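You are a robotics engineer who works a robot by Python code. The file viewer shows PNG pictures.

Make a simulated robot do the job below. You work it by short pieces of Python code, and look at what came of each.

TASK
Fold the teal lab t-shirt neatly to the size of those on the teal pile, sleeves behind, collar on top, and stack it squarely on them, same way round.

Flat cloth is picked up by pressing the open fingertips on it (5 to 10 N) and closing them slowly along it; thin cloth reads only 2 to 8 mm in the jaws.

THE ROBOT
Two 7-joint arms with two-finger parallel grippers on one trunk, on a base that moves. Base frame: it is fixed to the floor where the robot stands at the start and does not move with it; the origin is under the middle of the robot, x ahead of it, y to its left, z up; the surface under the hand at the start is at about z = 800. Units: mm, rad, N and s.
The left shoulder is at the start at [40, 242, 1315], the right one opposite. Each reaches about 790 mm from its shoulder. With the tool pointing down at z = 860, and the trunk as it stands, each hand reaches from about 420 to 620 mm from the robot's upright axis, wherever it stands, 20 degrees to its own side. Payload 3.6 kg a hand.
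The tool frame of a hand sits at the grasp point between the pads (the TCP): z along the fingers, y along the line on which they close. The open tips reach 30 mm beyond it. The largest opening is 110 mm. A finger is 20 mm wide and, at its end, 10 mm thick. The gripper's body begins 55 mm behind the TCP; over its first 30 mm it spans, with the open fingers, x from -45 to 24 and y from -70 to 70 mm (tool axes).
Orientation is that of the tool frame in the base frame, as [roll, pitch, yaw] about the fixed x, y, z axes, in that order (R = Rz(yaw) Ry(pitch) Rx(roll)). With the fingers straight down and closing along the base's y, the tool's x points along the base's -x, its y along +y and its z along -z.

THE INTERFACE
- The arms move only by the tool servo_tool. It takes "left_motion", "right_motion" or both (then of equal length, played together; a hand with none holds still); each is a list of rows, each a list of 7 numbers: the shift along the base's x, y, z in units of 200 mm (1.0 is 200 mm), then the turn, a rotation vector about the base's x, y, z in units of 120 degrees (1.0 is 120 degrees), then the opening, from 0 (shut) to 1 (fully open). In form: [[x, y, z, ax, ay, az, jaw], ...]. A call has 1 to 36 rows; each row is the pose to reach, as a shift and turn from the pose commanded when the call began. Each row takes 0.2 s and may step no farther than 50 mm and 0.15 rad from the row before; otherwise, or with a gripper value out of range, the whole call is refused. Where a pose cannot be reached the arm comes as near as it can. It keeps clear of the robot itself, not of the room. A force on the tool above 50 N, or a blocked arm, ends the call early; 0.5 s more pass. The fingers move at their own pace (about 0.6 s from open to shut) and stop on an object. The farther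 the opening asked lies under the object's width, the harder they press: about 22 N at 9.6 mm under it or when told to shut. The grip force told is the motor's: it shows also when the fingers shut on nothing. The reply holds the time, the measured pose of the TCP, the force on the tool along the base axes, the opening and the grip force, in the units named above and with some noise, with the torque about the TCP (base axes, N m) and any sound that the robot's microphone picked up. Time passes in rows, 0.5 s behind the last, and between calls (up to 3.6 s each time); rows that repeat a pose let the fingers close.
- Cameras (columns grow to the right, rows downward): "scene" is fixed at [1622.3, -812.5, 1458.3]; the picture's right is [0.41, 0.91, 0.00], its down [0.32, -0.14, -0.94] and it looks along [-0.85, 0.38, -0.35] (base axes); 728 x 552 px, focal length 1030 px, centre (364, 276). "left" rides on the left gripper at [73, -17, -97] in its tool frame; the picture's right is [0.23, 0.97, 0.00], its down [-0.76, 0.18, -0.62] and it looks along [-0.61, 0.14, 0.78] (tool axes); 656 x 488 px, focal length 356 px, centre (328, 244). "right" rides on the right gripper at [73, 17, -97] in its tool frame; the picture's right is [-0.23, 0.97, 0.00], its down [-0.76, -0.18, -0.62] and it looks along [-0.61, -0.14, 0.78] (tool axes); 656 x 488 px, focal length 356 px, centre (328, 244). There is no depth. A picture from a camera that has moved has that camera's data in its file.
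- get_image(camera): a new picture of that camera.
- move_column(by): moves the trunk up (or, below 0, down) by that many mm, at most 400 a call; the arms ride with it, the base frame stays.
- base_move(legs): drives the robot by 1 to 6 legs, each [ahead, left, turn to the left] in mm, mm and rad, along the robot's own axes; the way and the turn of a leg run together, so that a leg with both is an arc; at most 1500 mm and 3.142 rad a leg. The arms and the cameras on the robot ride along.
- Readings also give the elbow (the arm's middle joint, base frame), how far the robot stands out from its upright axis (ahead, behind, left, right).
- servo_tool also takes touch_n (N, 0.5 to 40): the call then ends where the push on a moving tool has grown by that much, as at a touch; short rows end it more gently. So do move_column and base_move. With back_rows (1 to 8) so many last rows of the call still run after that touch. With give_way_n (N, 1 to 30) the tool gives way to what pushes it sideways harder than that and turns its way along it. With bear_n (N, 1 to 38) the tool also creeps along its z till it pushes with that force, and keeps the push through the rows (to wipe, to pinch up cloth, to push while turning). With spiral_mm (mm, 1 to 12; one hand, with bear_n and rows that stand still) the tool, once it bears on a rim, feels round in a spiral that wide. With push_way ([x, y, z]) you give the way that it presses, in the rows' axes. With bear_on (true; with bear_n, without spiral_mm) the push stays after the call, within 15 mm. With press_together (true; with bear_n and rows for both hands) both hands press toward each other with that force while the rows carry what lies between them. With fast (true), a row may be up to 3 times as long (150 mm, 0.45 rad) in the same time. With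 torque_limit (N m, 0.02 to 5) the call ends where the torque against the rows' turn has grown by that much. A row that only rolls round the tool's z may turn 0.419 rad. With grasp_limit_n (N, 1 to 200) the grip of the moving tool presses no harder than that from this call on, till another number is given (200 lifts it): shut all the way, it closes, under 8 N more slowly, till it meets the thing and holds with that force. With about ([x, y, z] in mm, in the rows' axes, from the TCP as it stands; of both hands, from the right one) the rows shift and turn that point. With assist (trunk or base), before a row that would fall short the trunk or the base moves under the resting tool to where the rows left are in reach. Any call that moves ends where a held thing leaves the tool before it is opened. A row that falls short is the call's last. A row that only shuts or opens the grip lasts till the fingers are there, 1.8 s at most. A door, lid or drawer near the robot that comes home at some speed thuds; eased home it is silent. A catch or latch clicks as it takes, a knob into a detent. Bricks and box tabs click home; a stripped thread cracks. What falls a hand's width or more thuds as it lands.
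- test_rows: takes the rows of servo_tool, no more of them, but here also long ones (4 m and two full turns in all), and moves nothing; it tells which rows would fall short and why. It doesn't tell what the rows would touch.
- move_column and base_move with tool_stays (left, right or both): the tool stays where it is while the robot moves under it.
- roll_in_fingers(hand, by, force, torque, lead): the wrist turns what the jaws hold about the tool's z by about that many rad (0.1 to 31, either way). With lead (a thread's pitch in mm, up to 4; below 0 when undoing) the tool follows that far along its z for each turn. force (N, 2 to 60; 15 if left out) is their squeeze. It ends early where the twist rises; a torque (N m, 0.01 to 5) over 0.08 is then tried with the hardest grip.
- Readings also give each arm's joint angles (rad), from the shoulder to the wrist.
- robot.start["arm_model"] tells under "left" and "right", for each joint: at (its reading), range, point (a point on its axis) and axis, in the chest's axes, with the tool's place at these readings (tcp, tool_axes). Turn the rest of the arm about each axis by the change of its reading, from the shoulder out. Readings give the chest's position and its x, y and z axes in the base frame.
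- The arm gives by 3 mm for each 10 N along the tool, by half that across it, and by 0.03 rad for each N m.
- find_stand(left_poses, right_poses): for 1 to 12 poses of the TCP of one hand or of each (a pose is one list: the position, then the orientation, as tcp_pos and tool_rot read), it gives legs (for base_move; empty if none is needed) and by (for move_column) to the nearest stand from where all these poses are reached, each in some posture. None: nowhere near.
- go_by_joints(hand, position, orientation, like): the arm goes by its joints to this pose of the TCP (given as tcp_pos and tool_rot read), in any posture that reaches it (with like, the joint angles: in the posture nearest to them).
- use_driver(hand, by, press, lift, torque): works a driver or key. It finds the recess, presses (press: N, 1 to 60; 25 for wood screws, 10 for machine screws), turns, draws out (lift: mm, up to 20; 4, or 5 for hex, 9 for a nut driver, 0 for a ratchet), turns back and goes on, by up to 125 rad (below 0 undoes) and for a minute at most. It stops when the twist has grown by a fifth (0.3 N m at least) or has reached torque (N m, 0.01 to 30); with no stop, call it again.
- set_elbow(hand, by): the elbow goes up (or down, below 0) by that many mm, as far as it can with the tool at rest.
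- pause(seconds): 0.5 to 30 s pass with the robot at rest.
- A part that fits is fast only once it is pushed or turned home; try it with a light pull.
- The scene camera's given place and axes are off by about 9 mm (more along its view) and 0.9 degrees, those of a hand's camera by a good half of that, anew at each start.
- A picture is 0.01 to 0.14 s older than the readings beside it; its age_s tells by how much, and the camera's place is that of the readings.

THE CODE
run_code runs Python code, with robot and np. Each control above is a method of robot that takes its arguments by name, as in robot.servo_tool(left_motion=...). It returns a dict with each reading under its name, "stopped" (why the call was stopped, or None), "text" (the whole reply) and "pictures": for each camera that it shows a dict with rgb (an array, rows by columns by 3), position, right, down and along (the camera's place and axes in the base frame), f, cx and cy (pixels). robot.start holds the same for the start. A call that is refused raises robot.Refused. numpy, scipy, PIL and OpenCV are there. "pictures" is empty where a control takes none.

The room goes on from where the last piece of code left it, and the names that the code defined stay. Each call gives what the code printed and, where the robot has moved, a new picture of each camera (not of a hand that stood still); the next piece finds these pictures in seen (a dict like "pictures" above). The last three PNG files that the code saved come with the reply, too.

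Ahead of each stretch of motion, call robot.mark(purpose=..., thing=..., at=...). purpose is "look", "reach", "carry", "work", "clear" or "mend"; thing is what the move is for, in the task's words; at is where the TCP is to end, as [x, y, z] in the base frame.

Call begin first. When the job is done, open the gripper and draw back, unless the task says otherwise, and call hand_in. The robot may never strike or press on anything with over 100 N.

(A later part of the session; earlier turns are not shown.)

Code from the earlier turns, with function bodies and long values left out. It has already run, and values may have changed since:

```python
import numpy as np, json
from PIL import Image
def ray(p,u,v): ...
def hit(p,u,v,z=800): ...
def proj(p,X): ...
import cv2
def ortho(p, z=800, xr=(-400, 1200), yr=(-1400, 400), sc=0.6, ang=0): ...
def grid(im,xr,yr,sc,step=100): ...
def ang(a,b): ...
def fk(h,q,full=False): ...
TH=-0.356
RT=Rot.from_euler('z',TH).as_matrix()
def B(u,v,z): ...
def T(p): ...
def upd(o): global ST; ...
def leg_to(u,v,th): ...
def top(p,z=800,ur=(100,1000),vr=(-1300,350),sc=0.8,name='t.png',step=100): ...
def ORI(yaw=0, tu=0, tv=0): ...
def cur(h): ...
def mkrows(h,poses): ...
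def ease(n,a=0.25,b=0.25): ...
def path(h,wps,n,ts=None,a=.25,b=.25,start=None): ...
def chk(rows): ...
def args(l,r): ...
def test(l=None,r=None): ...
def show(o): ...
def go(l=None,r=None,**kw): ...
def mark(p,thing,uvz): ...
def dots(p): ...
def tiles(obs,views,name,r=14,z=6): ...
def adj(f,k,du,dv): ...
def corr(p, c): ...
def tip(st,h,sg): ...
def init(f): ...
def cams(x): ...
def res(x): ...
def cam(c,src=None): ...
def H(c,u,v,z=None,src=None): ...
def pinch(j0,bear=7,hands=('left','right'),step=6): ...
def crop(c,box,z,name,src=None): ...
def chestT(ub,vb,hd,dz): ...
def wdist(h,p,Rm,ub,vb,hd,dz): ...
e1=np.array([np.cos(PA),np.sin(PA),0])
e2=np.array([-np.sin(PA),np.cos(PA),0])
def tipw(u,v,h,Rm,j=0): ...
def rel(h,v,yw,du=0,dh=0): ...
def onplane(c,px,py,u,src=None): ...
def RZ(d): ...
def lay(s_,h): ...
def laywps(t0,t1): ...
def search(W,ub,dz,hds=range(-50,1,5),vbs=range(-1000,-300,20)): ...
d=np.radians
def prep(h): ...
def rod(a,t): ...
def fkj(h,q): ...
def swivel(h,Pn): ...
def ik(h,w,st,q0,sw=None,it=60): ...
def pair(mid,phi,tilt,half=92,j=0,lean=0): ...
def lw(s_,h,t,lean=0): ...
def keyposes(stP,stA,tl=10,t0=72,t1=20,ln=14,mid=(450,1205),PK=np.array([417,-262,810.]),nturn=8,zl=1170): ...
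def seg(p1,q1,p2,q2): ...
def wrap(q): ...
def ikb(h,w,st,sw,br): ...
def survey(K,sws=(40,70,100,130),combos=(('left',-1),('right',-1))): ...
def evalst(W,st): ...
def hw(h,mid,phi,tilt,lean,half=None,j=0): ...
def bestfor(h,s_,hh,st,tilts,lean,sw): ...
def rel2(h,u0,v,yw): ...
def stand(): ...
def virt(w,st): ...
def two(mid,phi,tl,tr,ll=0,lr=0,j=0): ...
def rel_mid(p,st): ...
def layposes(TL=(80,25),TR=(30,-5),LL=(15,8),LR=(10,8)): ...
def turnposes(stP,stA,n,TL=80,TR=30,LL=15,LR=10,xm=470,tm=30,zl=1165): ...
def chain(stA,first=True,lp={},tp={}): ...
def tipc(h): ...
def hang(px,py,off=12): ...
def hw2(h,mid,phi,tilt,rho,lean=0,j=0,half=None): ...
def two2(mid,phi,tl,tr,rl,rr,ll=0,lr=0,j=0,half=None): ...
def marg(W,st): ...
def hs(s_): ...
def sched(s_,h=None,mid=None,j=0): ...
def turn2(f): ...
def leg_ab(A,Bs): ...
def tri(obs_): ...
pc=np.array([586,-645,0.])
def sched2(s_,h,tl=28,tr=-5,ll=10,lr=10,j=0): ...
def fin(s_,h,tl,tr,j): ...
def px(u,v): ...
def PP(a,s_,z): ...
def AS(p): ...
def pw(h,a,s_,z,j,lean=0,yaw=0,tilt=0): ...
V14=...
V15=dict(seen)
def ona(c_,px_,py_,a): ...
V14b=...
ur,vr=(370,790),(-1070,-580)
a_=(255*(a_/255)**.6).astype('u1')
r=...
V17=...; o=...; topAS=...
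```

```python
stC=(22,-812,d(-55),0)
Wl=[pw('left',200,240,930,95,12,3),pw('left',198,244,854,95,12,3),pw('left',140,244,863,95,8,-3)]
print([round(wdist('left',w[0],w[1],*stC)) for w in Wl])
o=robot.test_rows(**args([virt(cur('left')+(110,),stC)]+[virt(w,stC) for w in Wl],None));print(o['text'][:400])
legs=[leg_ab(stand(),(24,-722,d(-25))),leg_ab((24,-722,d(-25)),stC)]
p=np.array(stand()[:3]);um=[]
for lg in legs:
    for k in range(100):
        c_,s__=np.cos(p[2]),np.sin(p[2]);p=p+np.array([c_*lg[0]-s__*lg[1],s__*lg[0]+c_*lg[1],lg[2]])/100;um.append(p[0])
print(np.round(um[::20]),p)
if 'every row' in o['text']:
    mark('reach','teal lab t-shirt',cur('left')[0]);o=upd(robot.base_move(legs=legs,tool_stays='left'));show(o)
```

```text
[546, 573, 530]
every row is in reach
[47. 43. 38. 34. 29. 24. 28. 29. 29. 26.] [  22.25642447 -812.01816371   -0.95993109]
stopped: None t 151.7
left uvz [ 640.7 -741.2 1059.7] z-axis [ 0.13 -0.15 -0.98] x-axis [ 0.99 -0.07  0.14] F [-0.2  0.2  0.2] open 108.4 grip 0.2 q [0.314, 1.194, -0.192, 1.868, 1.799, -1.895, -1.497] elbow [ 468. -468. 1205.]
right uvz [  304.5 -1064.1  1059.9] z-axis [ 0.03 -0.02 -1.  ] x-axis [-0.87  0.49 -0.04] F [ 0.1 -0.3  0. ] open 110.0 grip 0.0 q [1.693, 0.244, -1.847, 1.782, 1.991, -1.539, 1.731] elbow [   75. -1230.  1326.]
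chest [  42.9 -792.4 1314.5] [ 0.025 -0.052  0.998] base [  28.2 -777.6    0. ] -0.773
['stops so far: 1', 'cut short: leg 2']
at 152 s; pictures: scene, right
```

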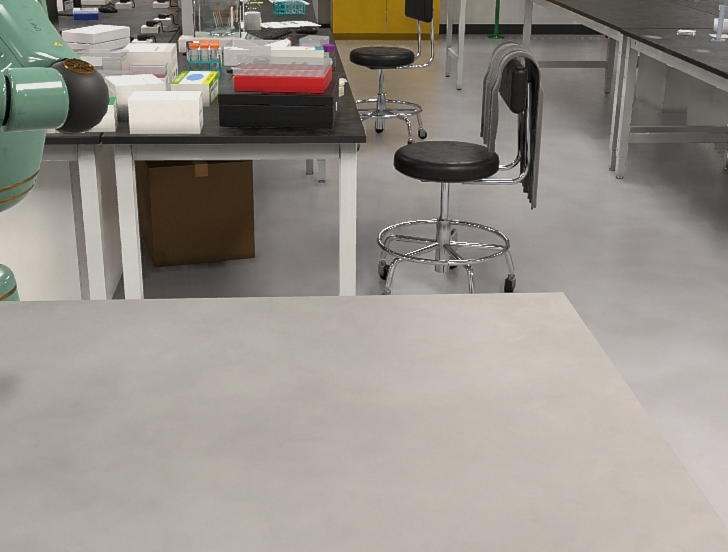

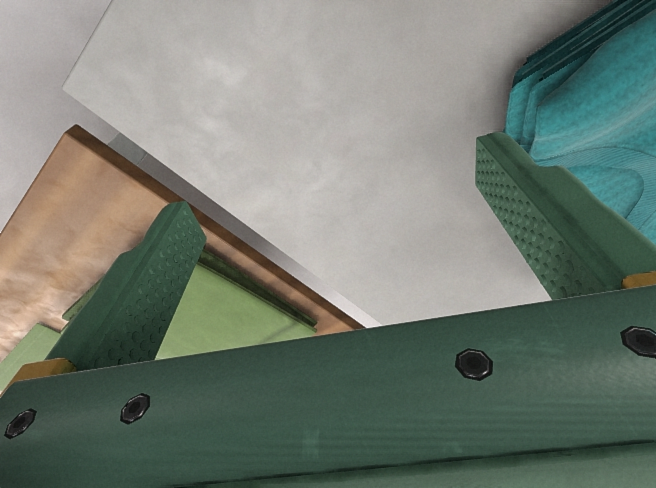

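```python
print(o['text'][-420:])
st=stand()
for ln in(12,18,24):
    Wl=[pw('left',200,240,930,95,ln,3),pw('left',196,244,854,95,ln,3),pw('left',140,244,863,95,ln-6,-3)]
    print(ln,[round(wdist('left',w[0],w[1],*st)) for w in Wl],robot.test_rows(**args(Wl,None))['text'][:250])
crop('right',(470,0,656,230),4,'a.png')
```

```text
ce: 0.0
right_joint angles: [1.693, 0.244, -1.847, 1.782, 1.991, -1.539, 1.731]
right_elbow: [-358.0, -1178.9, 1326.0]
trunk travel left (down, up): [-428.0, 335.0]
robot x, y, heading: [-244.6, -738.7, -1.129]
stands out: [470.0, 320.0, 600.0, 350.0]
chest position: [-236.0, -757.7, 1314.5]
chest axes: [[0.4266, -0.9026, -0.0574], [0.9041, 0.4273, -0.0004], [0.0249, -0.0517, 0.9984]]
stops so far: 1
cut short: leg 2
12 [591, 615, 581] left hand would fall short: row 2 (row 2: the arm is stretched; short by 18.0 mm and 0.0 rad; another posture of the arm reaches the last pose; with assist the robot looks for a place from which the rows are in reach)
18 [574, 600, 564] every row is in reach
24 [559, 586, 548] every row is in reach
at 152 s; pictures: scene, a.png
```

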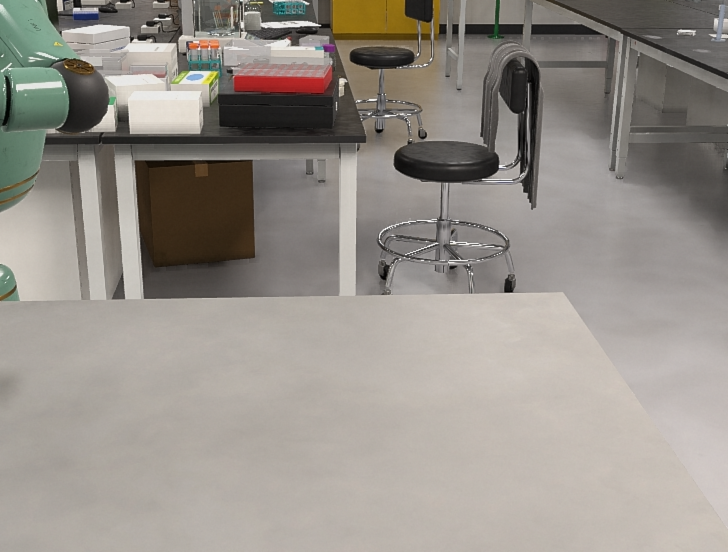

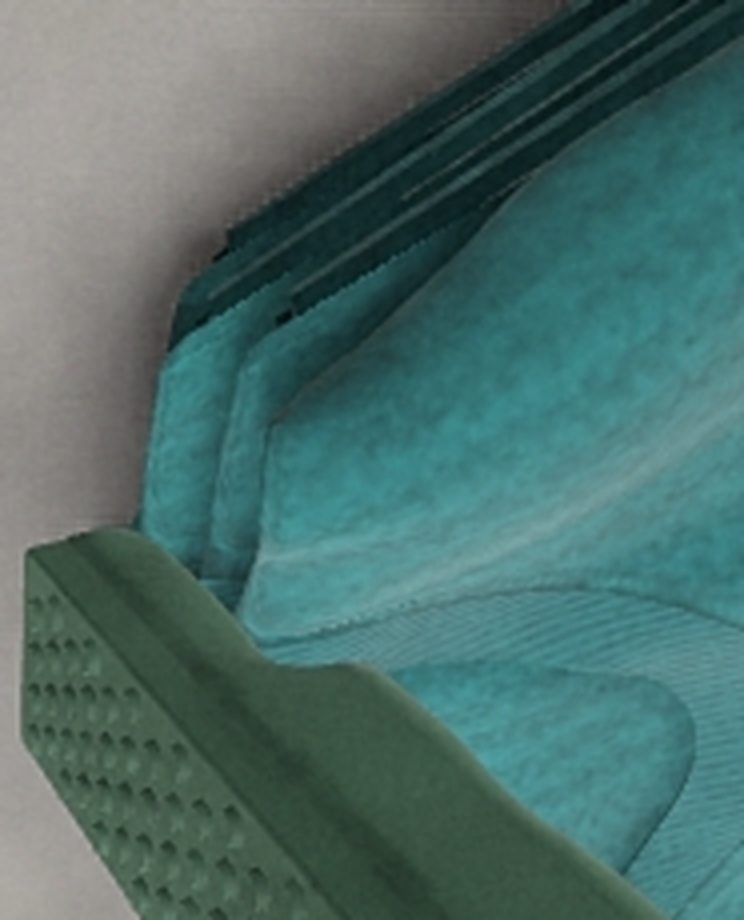

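```python
l=path('left',[pw('left',185,215,965,100,19,3),pw('left',199,240,905,95,22,3),pw('left',197,243,854,95,23,3)],14,a=.3,b=.4)
o=test(l,None)
if 'every row' in o['text']:
    mark('reach','teal lab t-shirt',l[-1][0]);o=go(l,None)
    V18=dict(seen)
```

```text
{'left_motion': (np.float64(30.8), np.float64(0.039))}
every row is in reach
stopped: None t 154.9
left uvz [ 752.2 -902.   881.6] z-axis [ 0.39 -0.01 -0.92] x-axis [ 0.92 -0.03  0.39] F [-0.5  0.   0.2] open 94.4 grip 0.1 q [0.904, 0.445, -0.714, 0.696, 0.841, -1.281, -1.876] elbow [ 474. -711. 1138.]
right uvz [  304.6 -1064.5  1059.7] z-axis [ 0.03 -0.02 -1.  ] x-axis [-0.87  0.49 -0.04] F [ 0.1 -0.3  0. ] open 110.0 grip 0.1 q [1.693, 0.244, -1.847, 1.782, 1.991, -1.538, 1.731] elbow [   75. -1230.  1326.]
chest [  43.1 -793.3 1314.5] [ 0.025 -0.052  0.998] base [  28.2 -777.6    0. ] -0.773
["left joints allow a turn about the tool's z of: [1.222, -5.411]", 'stops so far: 1']
at 155 s; pictures: scene, left
```

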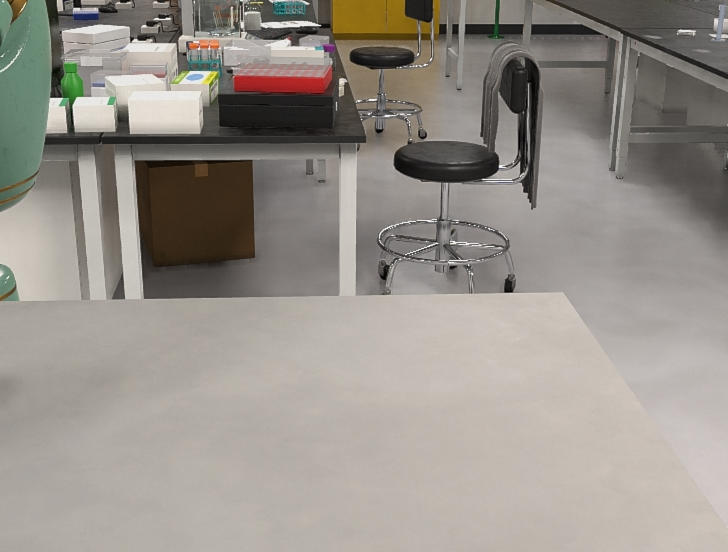

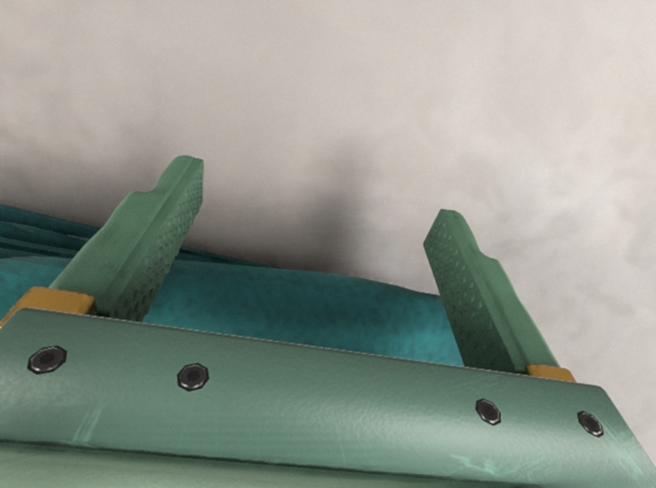

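```python
c_=cam('left')
print('cam',AS(T(c_['position'])))
print('pile bottom edge',AS(H('left',0,205,803)),AS(H('left',100,226,803)),AS(H('left',245,262,803)))
for px_,py_ in((20,257),(200,261),(280,268),(350,277),(435,294)):print((px_,py_),[AS(H('left',px_,py_,z)).tolist() for z in(850,860,870)])
Lold=cam('left',V17)
a_=seen['left']['rgb'][170:380,0:500].astype(float);a_=(255*(a_/255)**.6).astype('u1');Image.fromarray(a_).resize((1500,630),Image.LANCZOS).save('a.png')
```

```text
cam [ 216.5  226.5 1000. ]
pile bottom edge [147.9  87.3 803. ] [148.4 135.9 803. ] [145.9 214.4 803. ]
(20, 257) [[144.1, 128.6, 850.0], [148.9, 135.1, 860.0], [153.8, 141.7, 870.0]]
(200, 261) [[158.8, 198.6, 850.0], [162.7, 200.6, 860.0], [166.5, 202.4, 870.0]]
(280, 268) [[163.5, 232.6, 850.0], [167.0, 232.2, 860.0], [170.6, 231.9, 870.0]]
(350, 277) [[166.5, 264.3, 850.0], [169.8, 261.7, 860.0], [173.1, 259.2, 870.0]]
(435, 294) [[167.3, 306.0, 850.0], [170.6, 300.8, 860.0], [173.8, 295.4, 870.0]]
at 155 s; pictures: a.png
```

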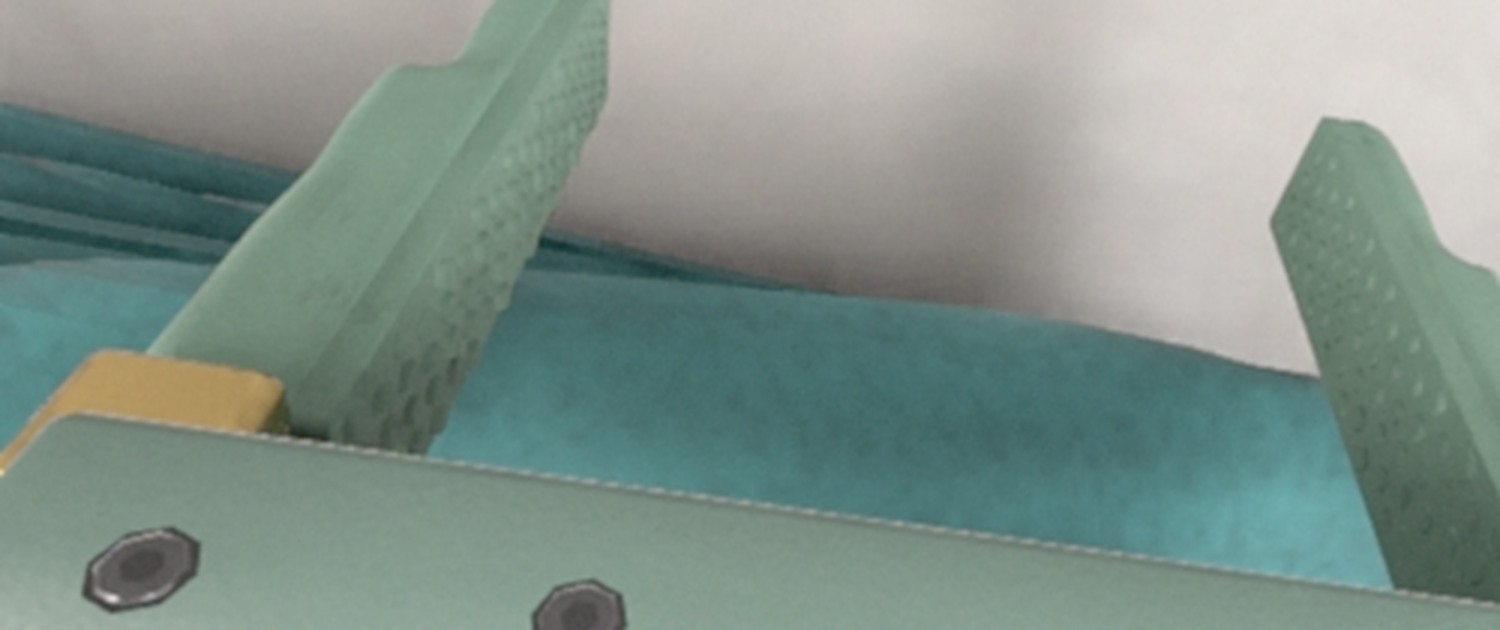

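```python
l=path('left',[pw('left',174,243,855,95,20,2),pw('left',160,243,861,95,17,1),pw('left',141,243,863,95,14,-1)],11,a=.3,b=.3)
o=test(l,None)
if 'every row' in o['text']:
    mark('work','teal lab t-shirt',l[-1][0]);o=go(l,None,touch_n=2.5)
    print(AS(tipc('left')));V19=dict(seen)
```

```text
{'left_motion': (np.float64(6.6), np.float64(0.021))}
every row is in reach
stopped: None t 157.8
left uvz [ 701.5 -897.   891.7] z-axis [ 0.24 -0.02 -0.97] x-axis [ 0.97 -0.08  0.24] F [ 0.7 -0.1  0.9] open 94.4 grip 0.2 q [0.787, 0.525, -0.637, 1.0, 1.058, -1.58, -1.794] elbow [ 470. -675. 1122.]
right uvz [  304.6 -1064.6  1059.7] z-axis [ 0.03 -0.02 -1.  ] x-axis [-0.87  0.49 -0.04] F [ 0.1 -0.2  0. ] open 110.0 grip 0.0 q [1.693, 0.244, -1.847, 1.782, 1.991, -1.538, 1.731] elbow [   75. -1230.  1326.]
chest [  43.2 -793.3 1314.5] [ 0.025 -0.052  0.998] base [  28.2 -777.6    0. ] -0.773
["left joints allow a turn about the tool's z of: [1.222, -5.934]", 'stops so far: 1']
[141.3 242.9 862.6]
at 158 s; pictures: scene, left
```

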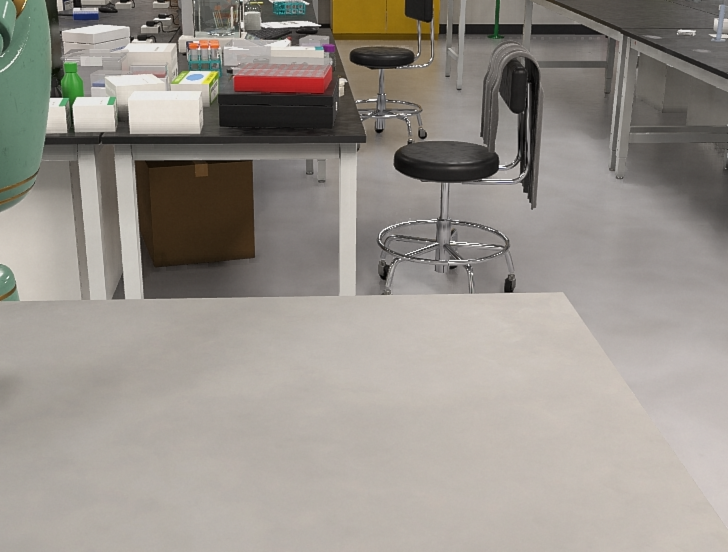

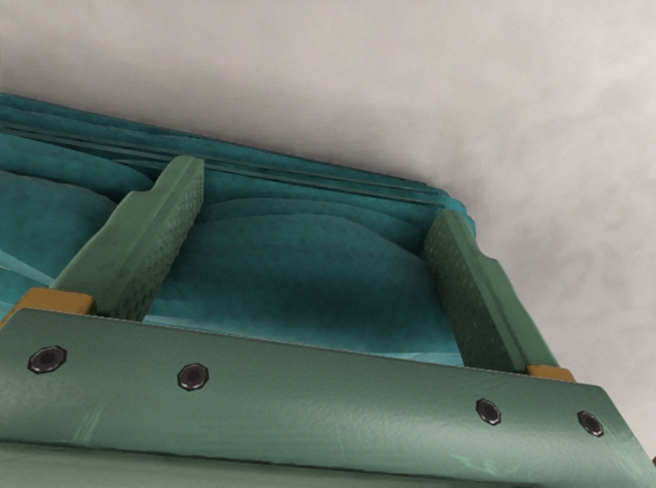

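```python
l=path('left',[pw('left',168,243,868,95,17,0),pw('left',185,228,925,102,16,0),pw('left',140,175,1060,110,3,0)],13,a=.3,b=.3)
o=test(l,None)
if 'every row' in o['text']:
    mark('clear','teal lab t-shirt',l[-1][0]);o=go(l,None)
    V20={'left':robot.get_image(camera='left')['pictures']['left'],'right':robot.get_image(camera='right')['pictures']['right']}
    Image.fromarray(topAS(cam('left',V20),868,2.4)).save('b.png');crop('left',(60,0,600,340),3,'a.png',V20)
```

```text
{'left_motion': (np.float64(26.8), np.float64(0.035))}
every row is in reach
stopped: None t 162.6
left uvz [ 711.3 -829.9 1090.1] z-axis [ 0.05  0.   -1.  ] x-axis [ 1.   -0.07  0.05] F [-0.4  0.2  0. ] open 108.4 grip 0.0 q [0.976, 0.768, -0.489, 1.29, 1.834, -2.459, -1.361] elbow [ 515. -626. 1192.]
right uvz [  304.7 -1064.5  1059.6] z-axis [ 0.03 -0.02 -1.  ] x-axis [-0.87  0.49 -0.04] F [-0.  -0.2  0. ] open 110.0 grip 0.0 q [1.693, 0.244, -1.847, 1.782, 1.991, -1.538, 1.731] elbow [   75. -1230.  1326.]
chest [  43.3 -793.3 1314.5] [ 0.025 -0.052  0.998] base [  28.2 -777.6    0. ] -0.773
["left joints allow a turn about the tool's z of: [1.745, -4.538]", 'stops so far: 1']
at 163 s; pictures: scene, left, b.png, a.png
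```

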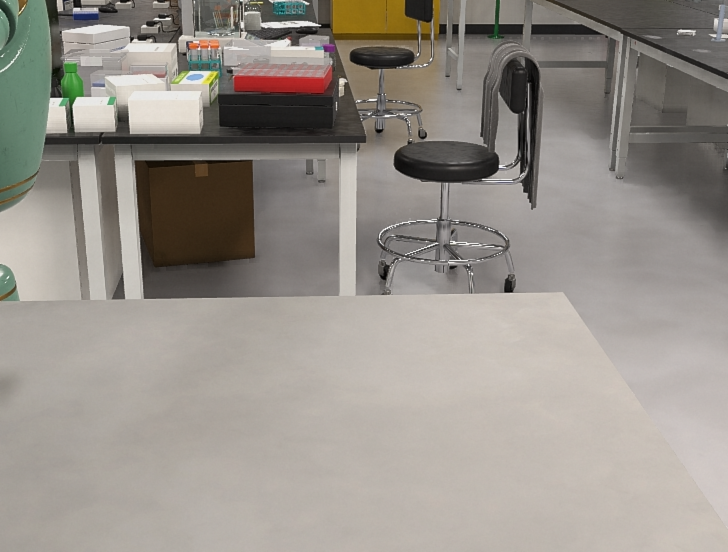

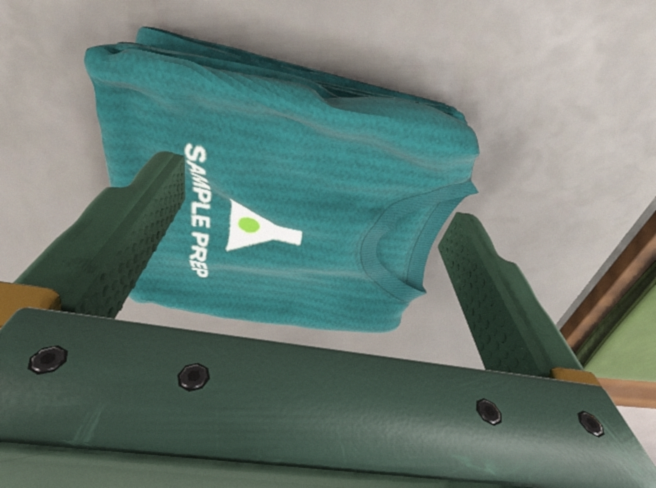

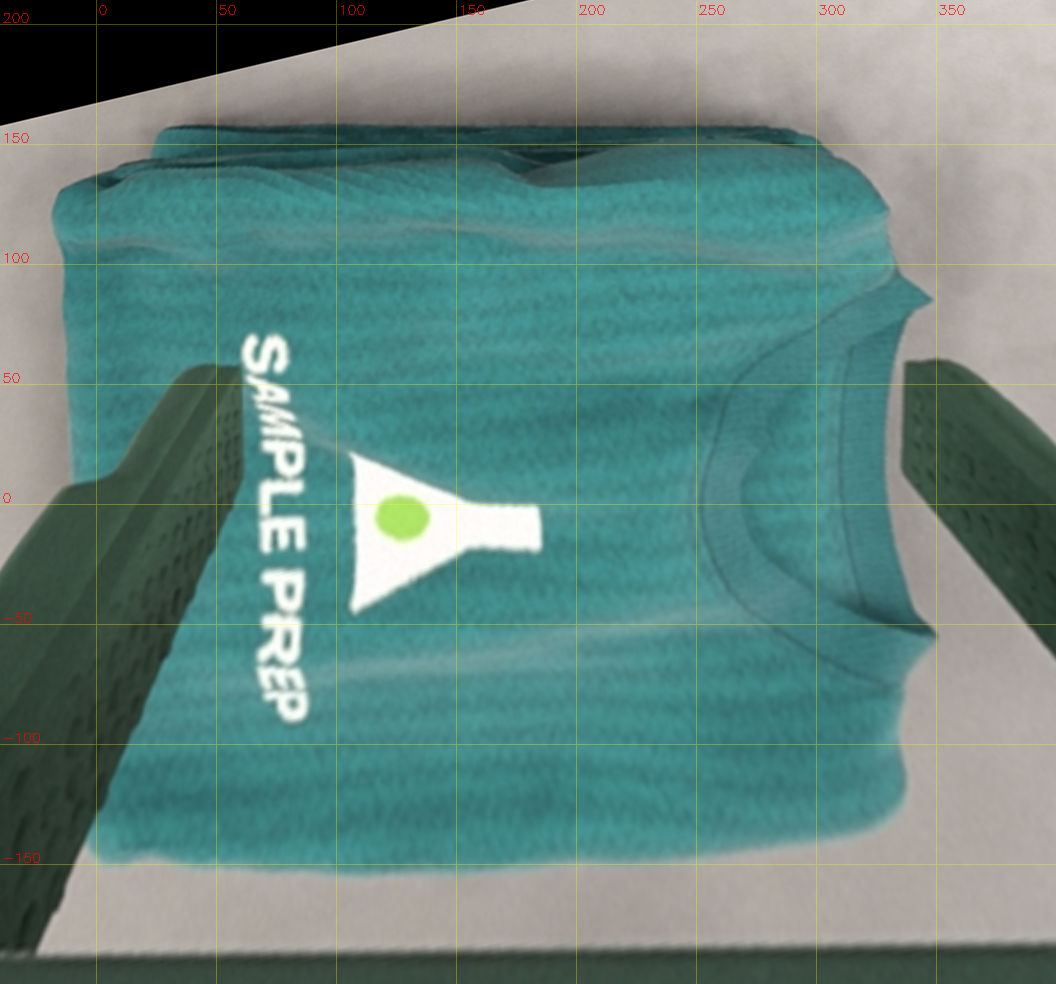

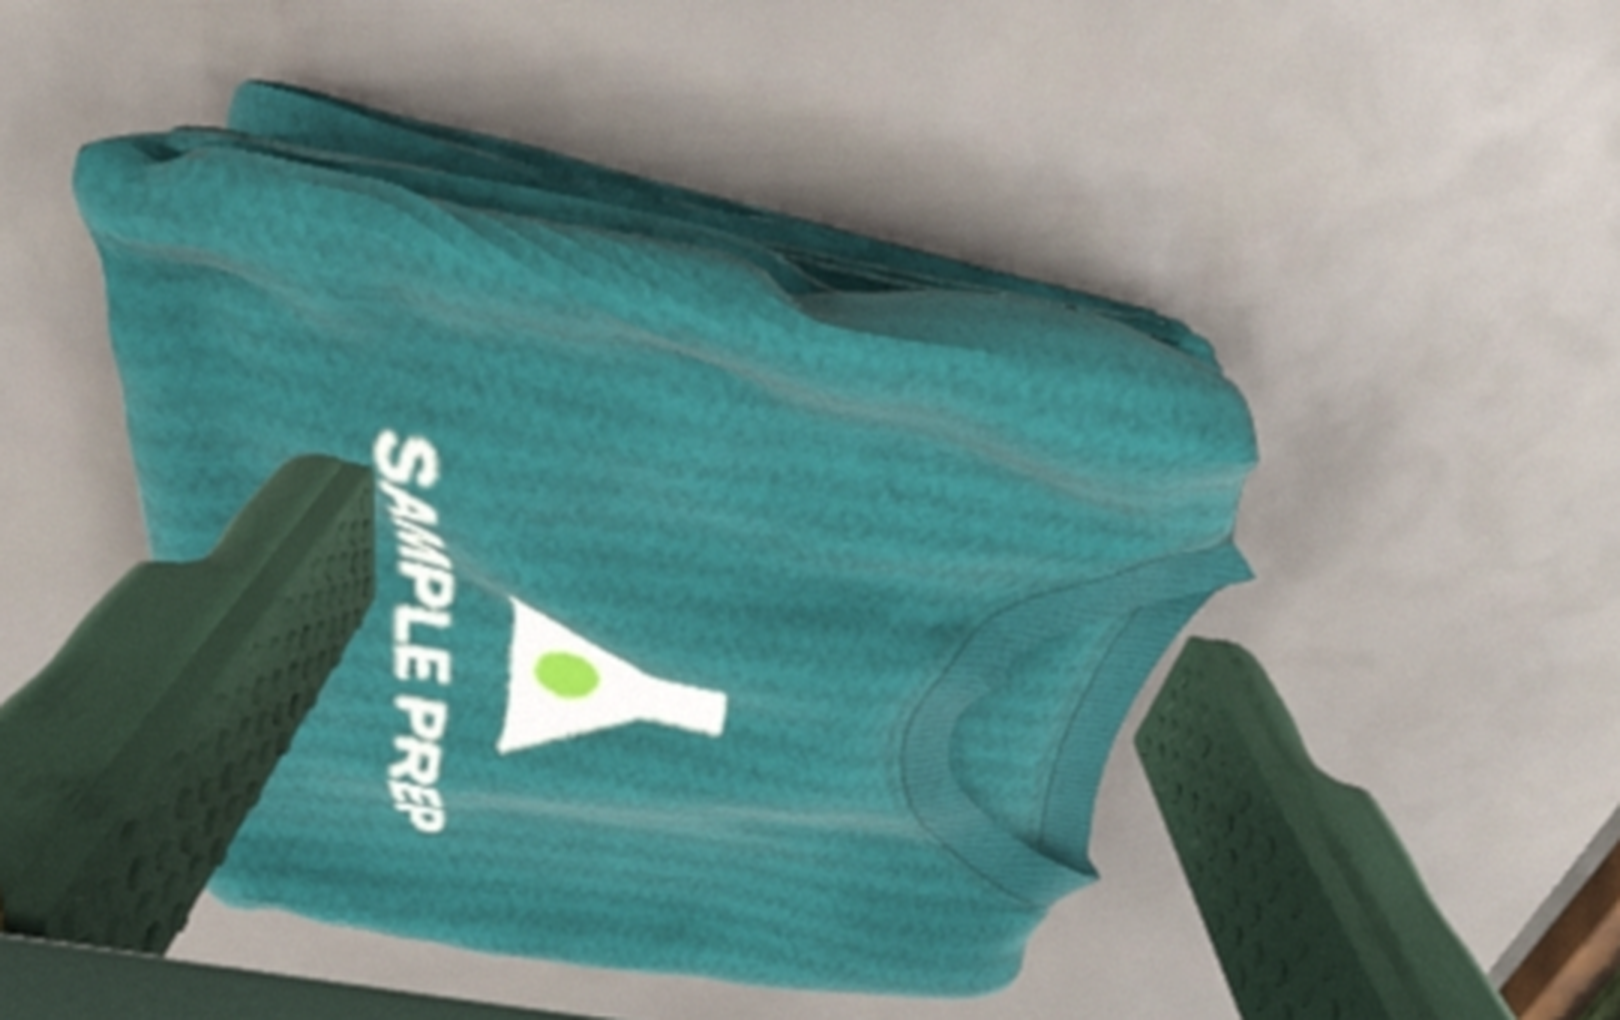

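```python
def sil(c_,s_,a0,sg):
    # outermost teal point on the plane z=868 along a, at station s_
    As=a0+sg*np.arange(0,90,.5);X=np.array([RT@PP(a,s_,868) for a in As]);last=None
    for a,x in zip(As,X):
        u,v=proj(c_,x)
        if not(0<=u<655 and 0<=v<487):break
        p=c_['rgb'][int(v),int(u)].astype(int)
        if p[1]-p[0]>25 and p[2]-p[0]>25:last=a
        else:break
    return last
Lc=cam('left',V20);pL=AS(T(Lc['position']));Ro=cam('right',V17);pR=AS(T(Ro['position']));print(pL,pR)
for s_ in(40,100,160,220,280,310):
    a=sil(Lc,s_,-100,-1);print(s_,a,'near roll top if at a=-122:',None if a is None else round(pL[2]-(pL[2]-868)*(pL[0]+122)/(pL[0]-a)))
Rn=cam('right',V20)
print('neck far',tri([(Lc,(478,193)),(cam('left',V17),(557.5,142))]))
print('dot',AS(H('left',*dots(V20['left'])[0][0],869,V20)))
print('pile far bottom corners',AS(H('left',141,27,803,V20)),AS(H('left',452,106,803,V20)))
crop('right',(470,0,656,230),4,'a.png',V20)
```

```text
[ 209.5  159.3 1190.3] [-223.3  174.2 1151.4]
40 -150.5 near roll top if at a=-122: 894
100 -153.5 near roll top if at a=-122: 896
160 -153.0 near roll top if at a=-122: 896
220 -149.5 near roll top if at a=-122: 893
280 -142.0 near roll top if at a=-122: 886
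310 -139.5 near roll top if at a=-122: 884
neck far (array([ 645.2, -998.4,  867.2]), [array([-0.4, -1.2]), array([0.5, 1.3])])
dot [ -4.9 127.7 869. ]
pile far bottom corners [1.452e+02 8.000e-01 8.030e+02] [146.2 312.4 803. ]
at 163 s; pictures: a.png
```

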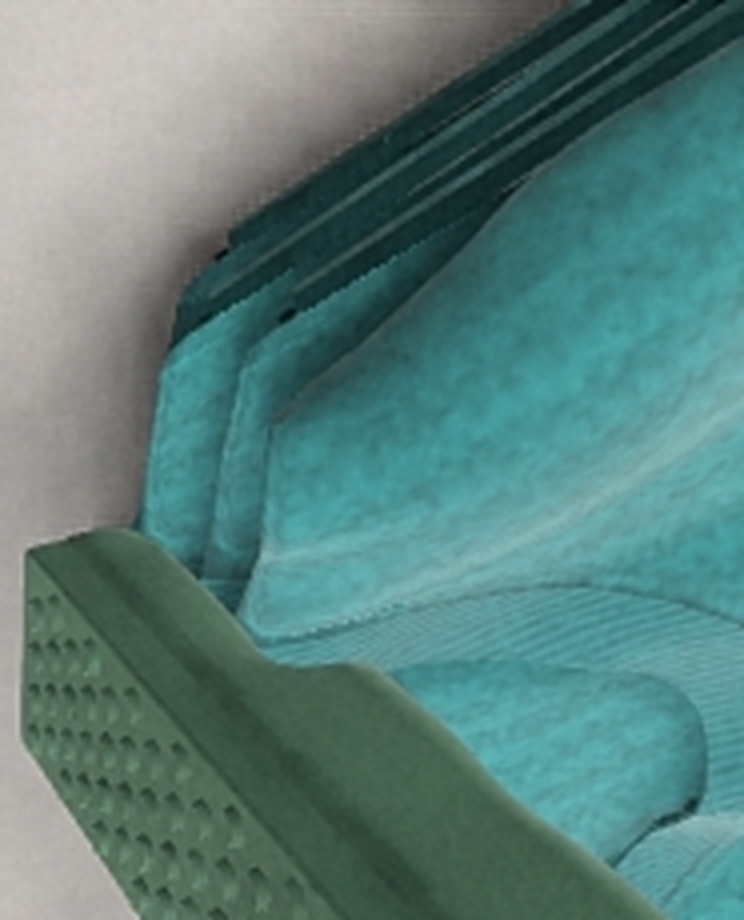

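Request:
hand_in()

```text
Handed in.
```

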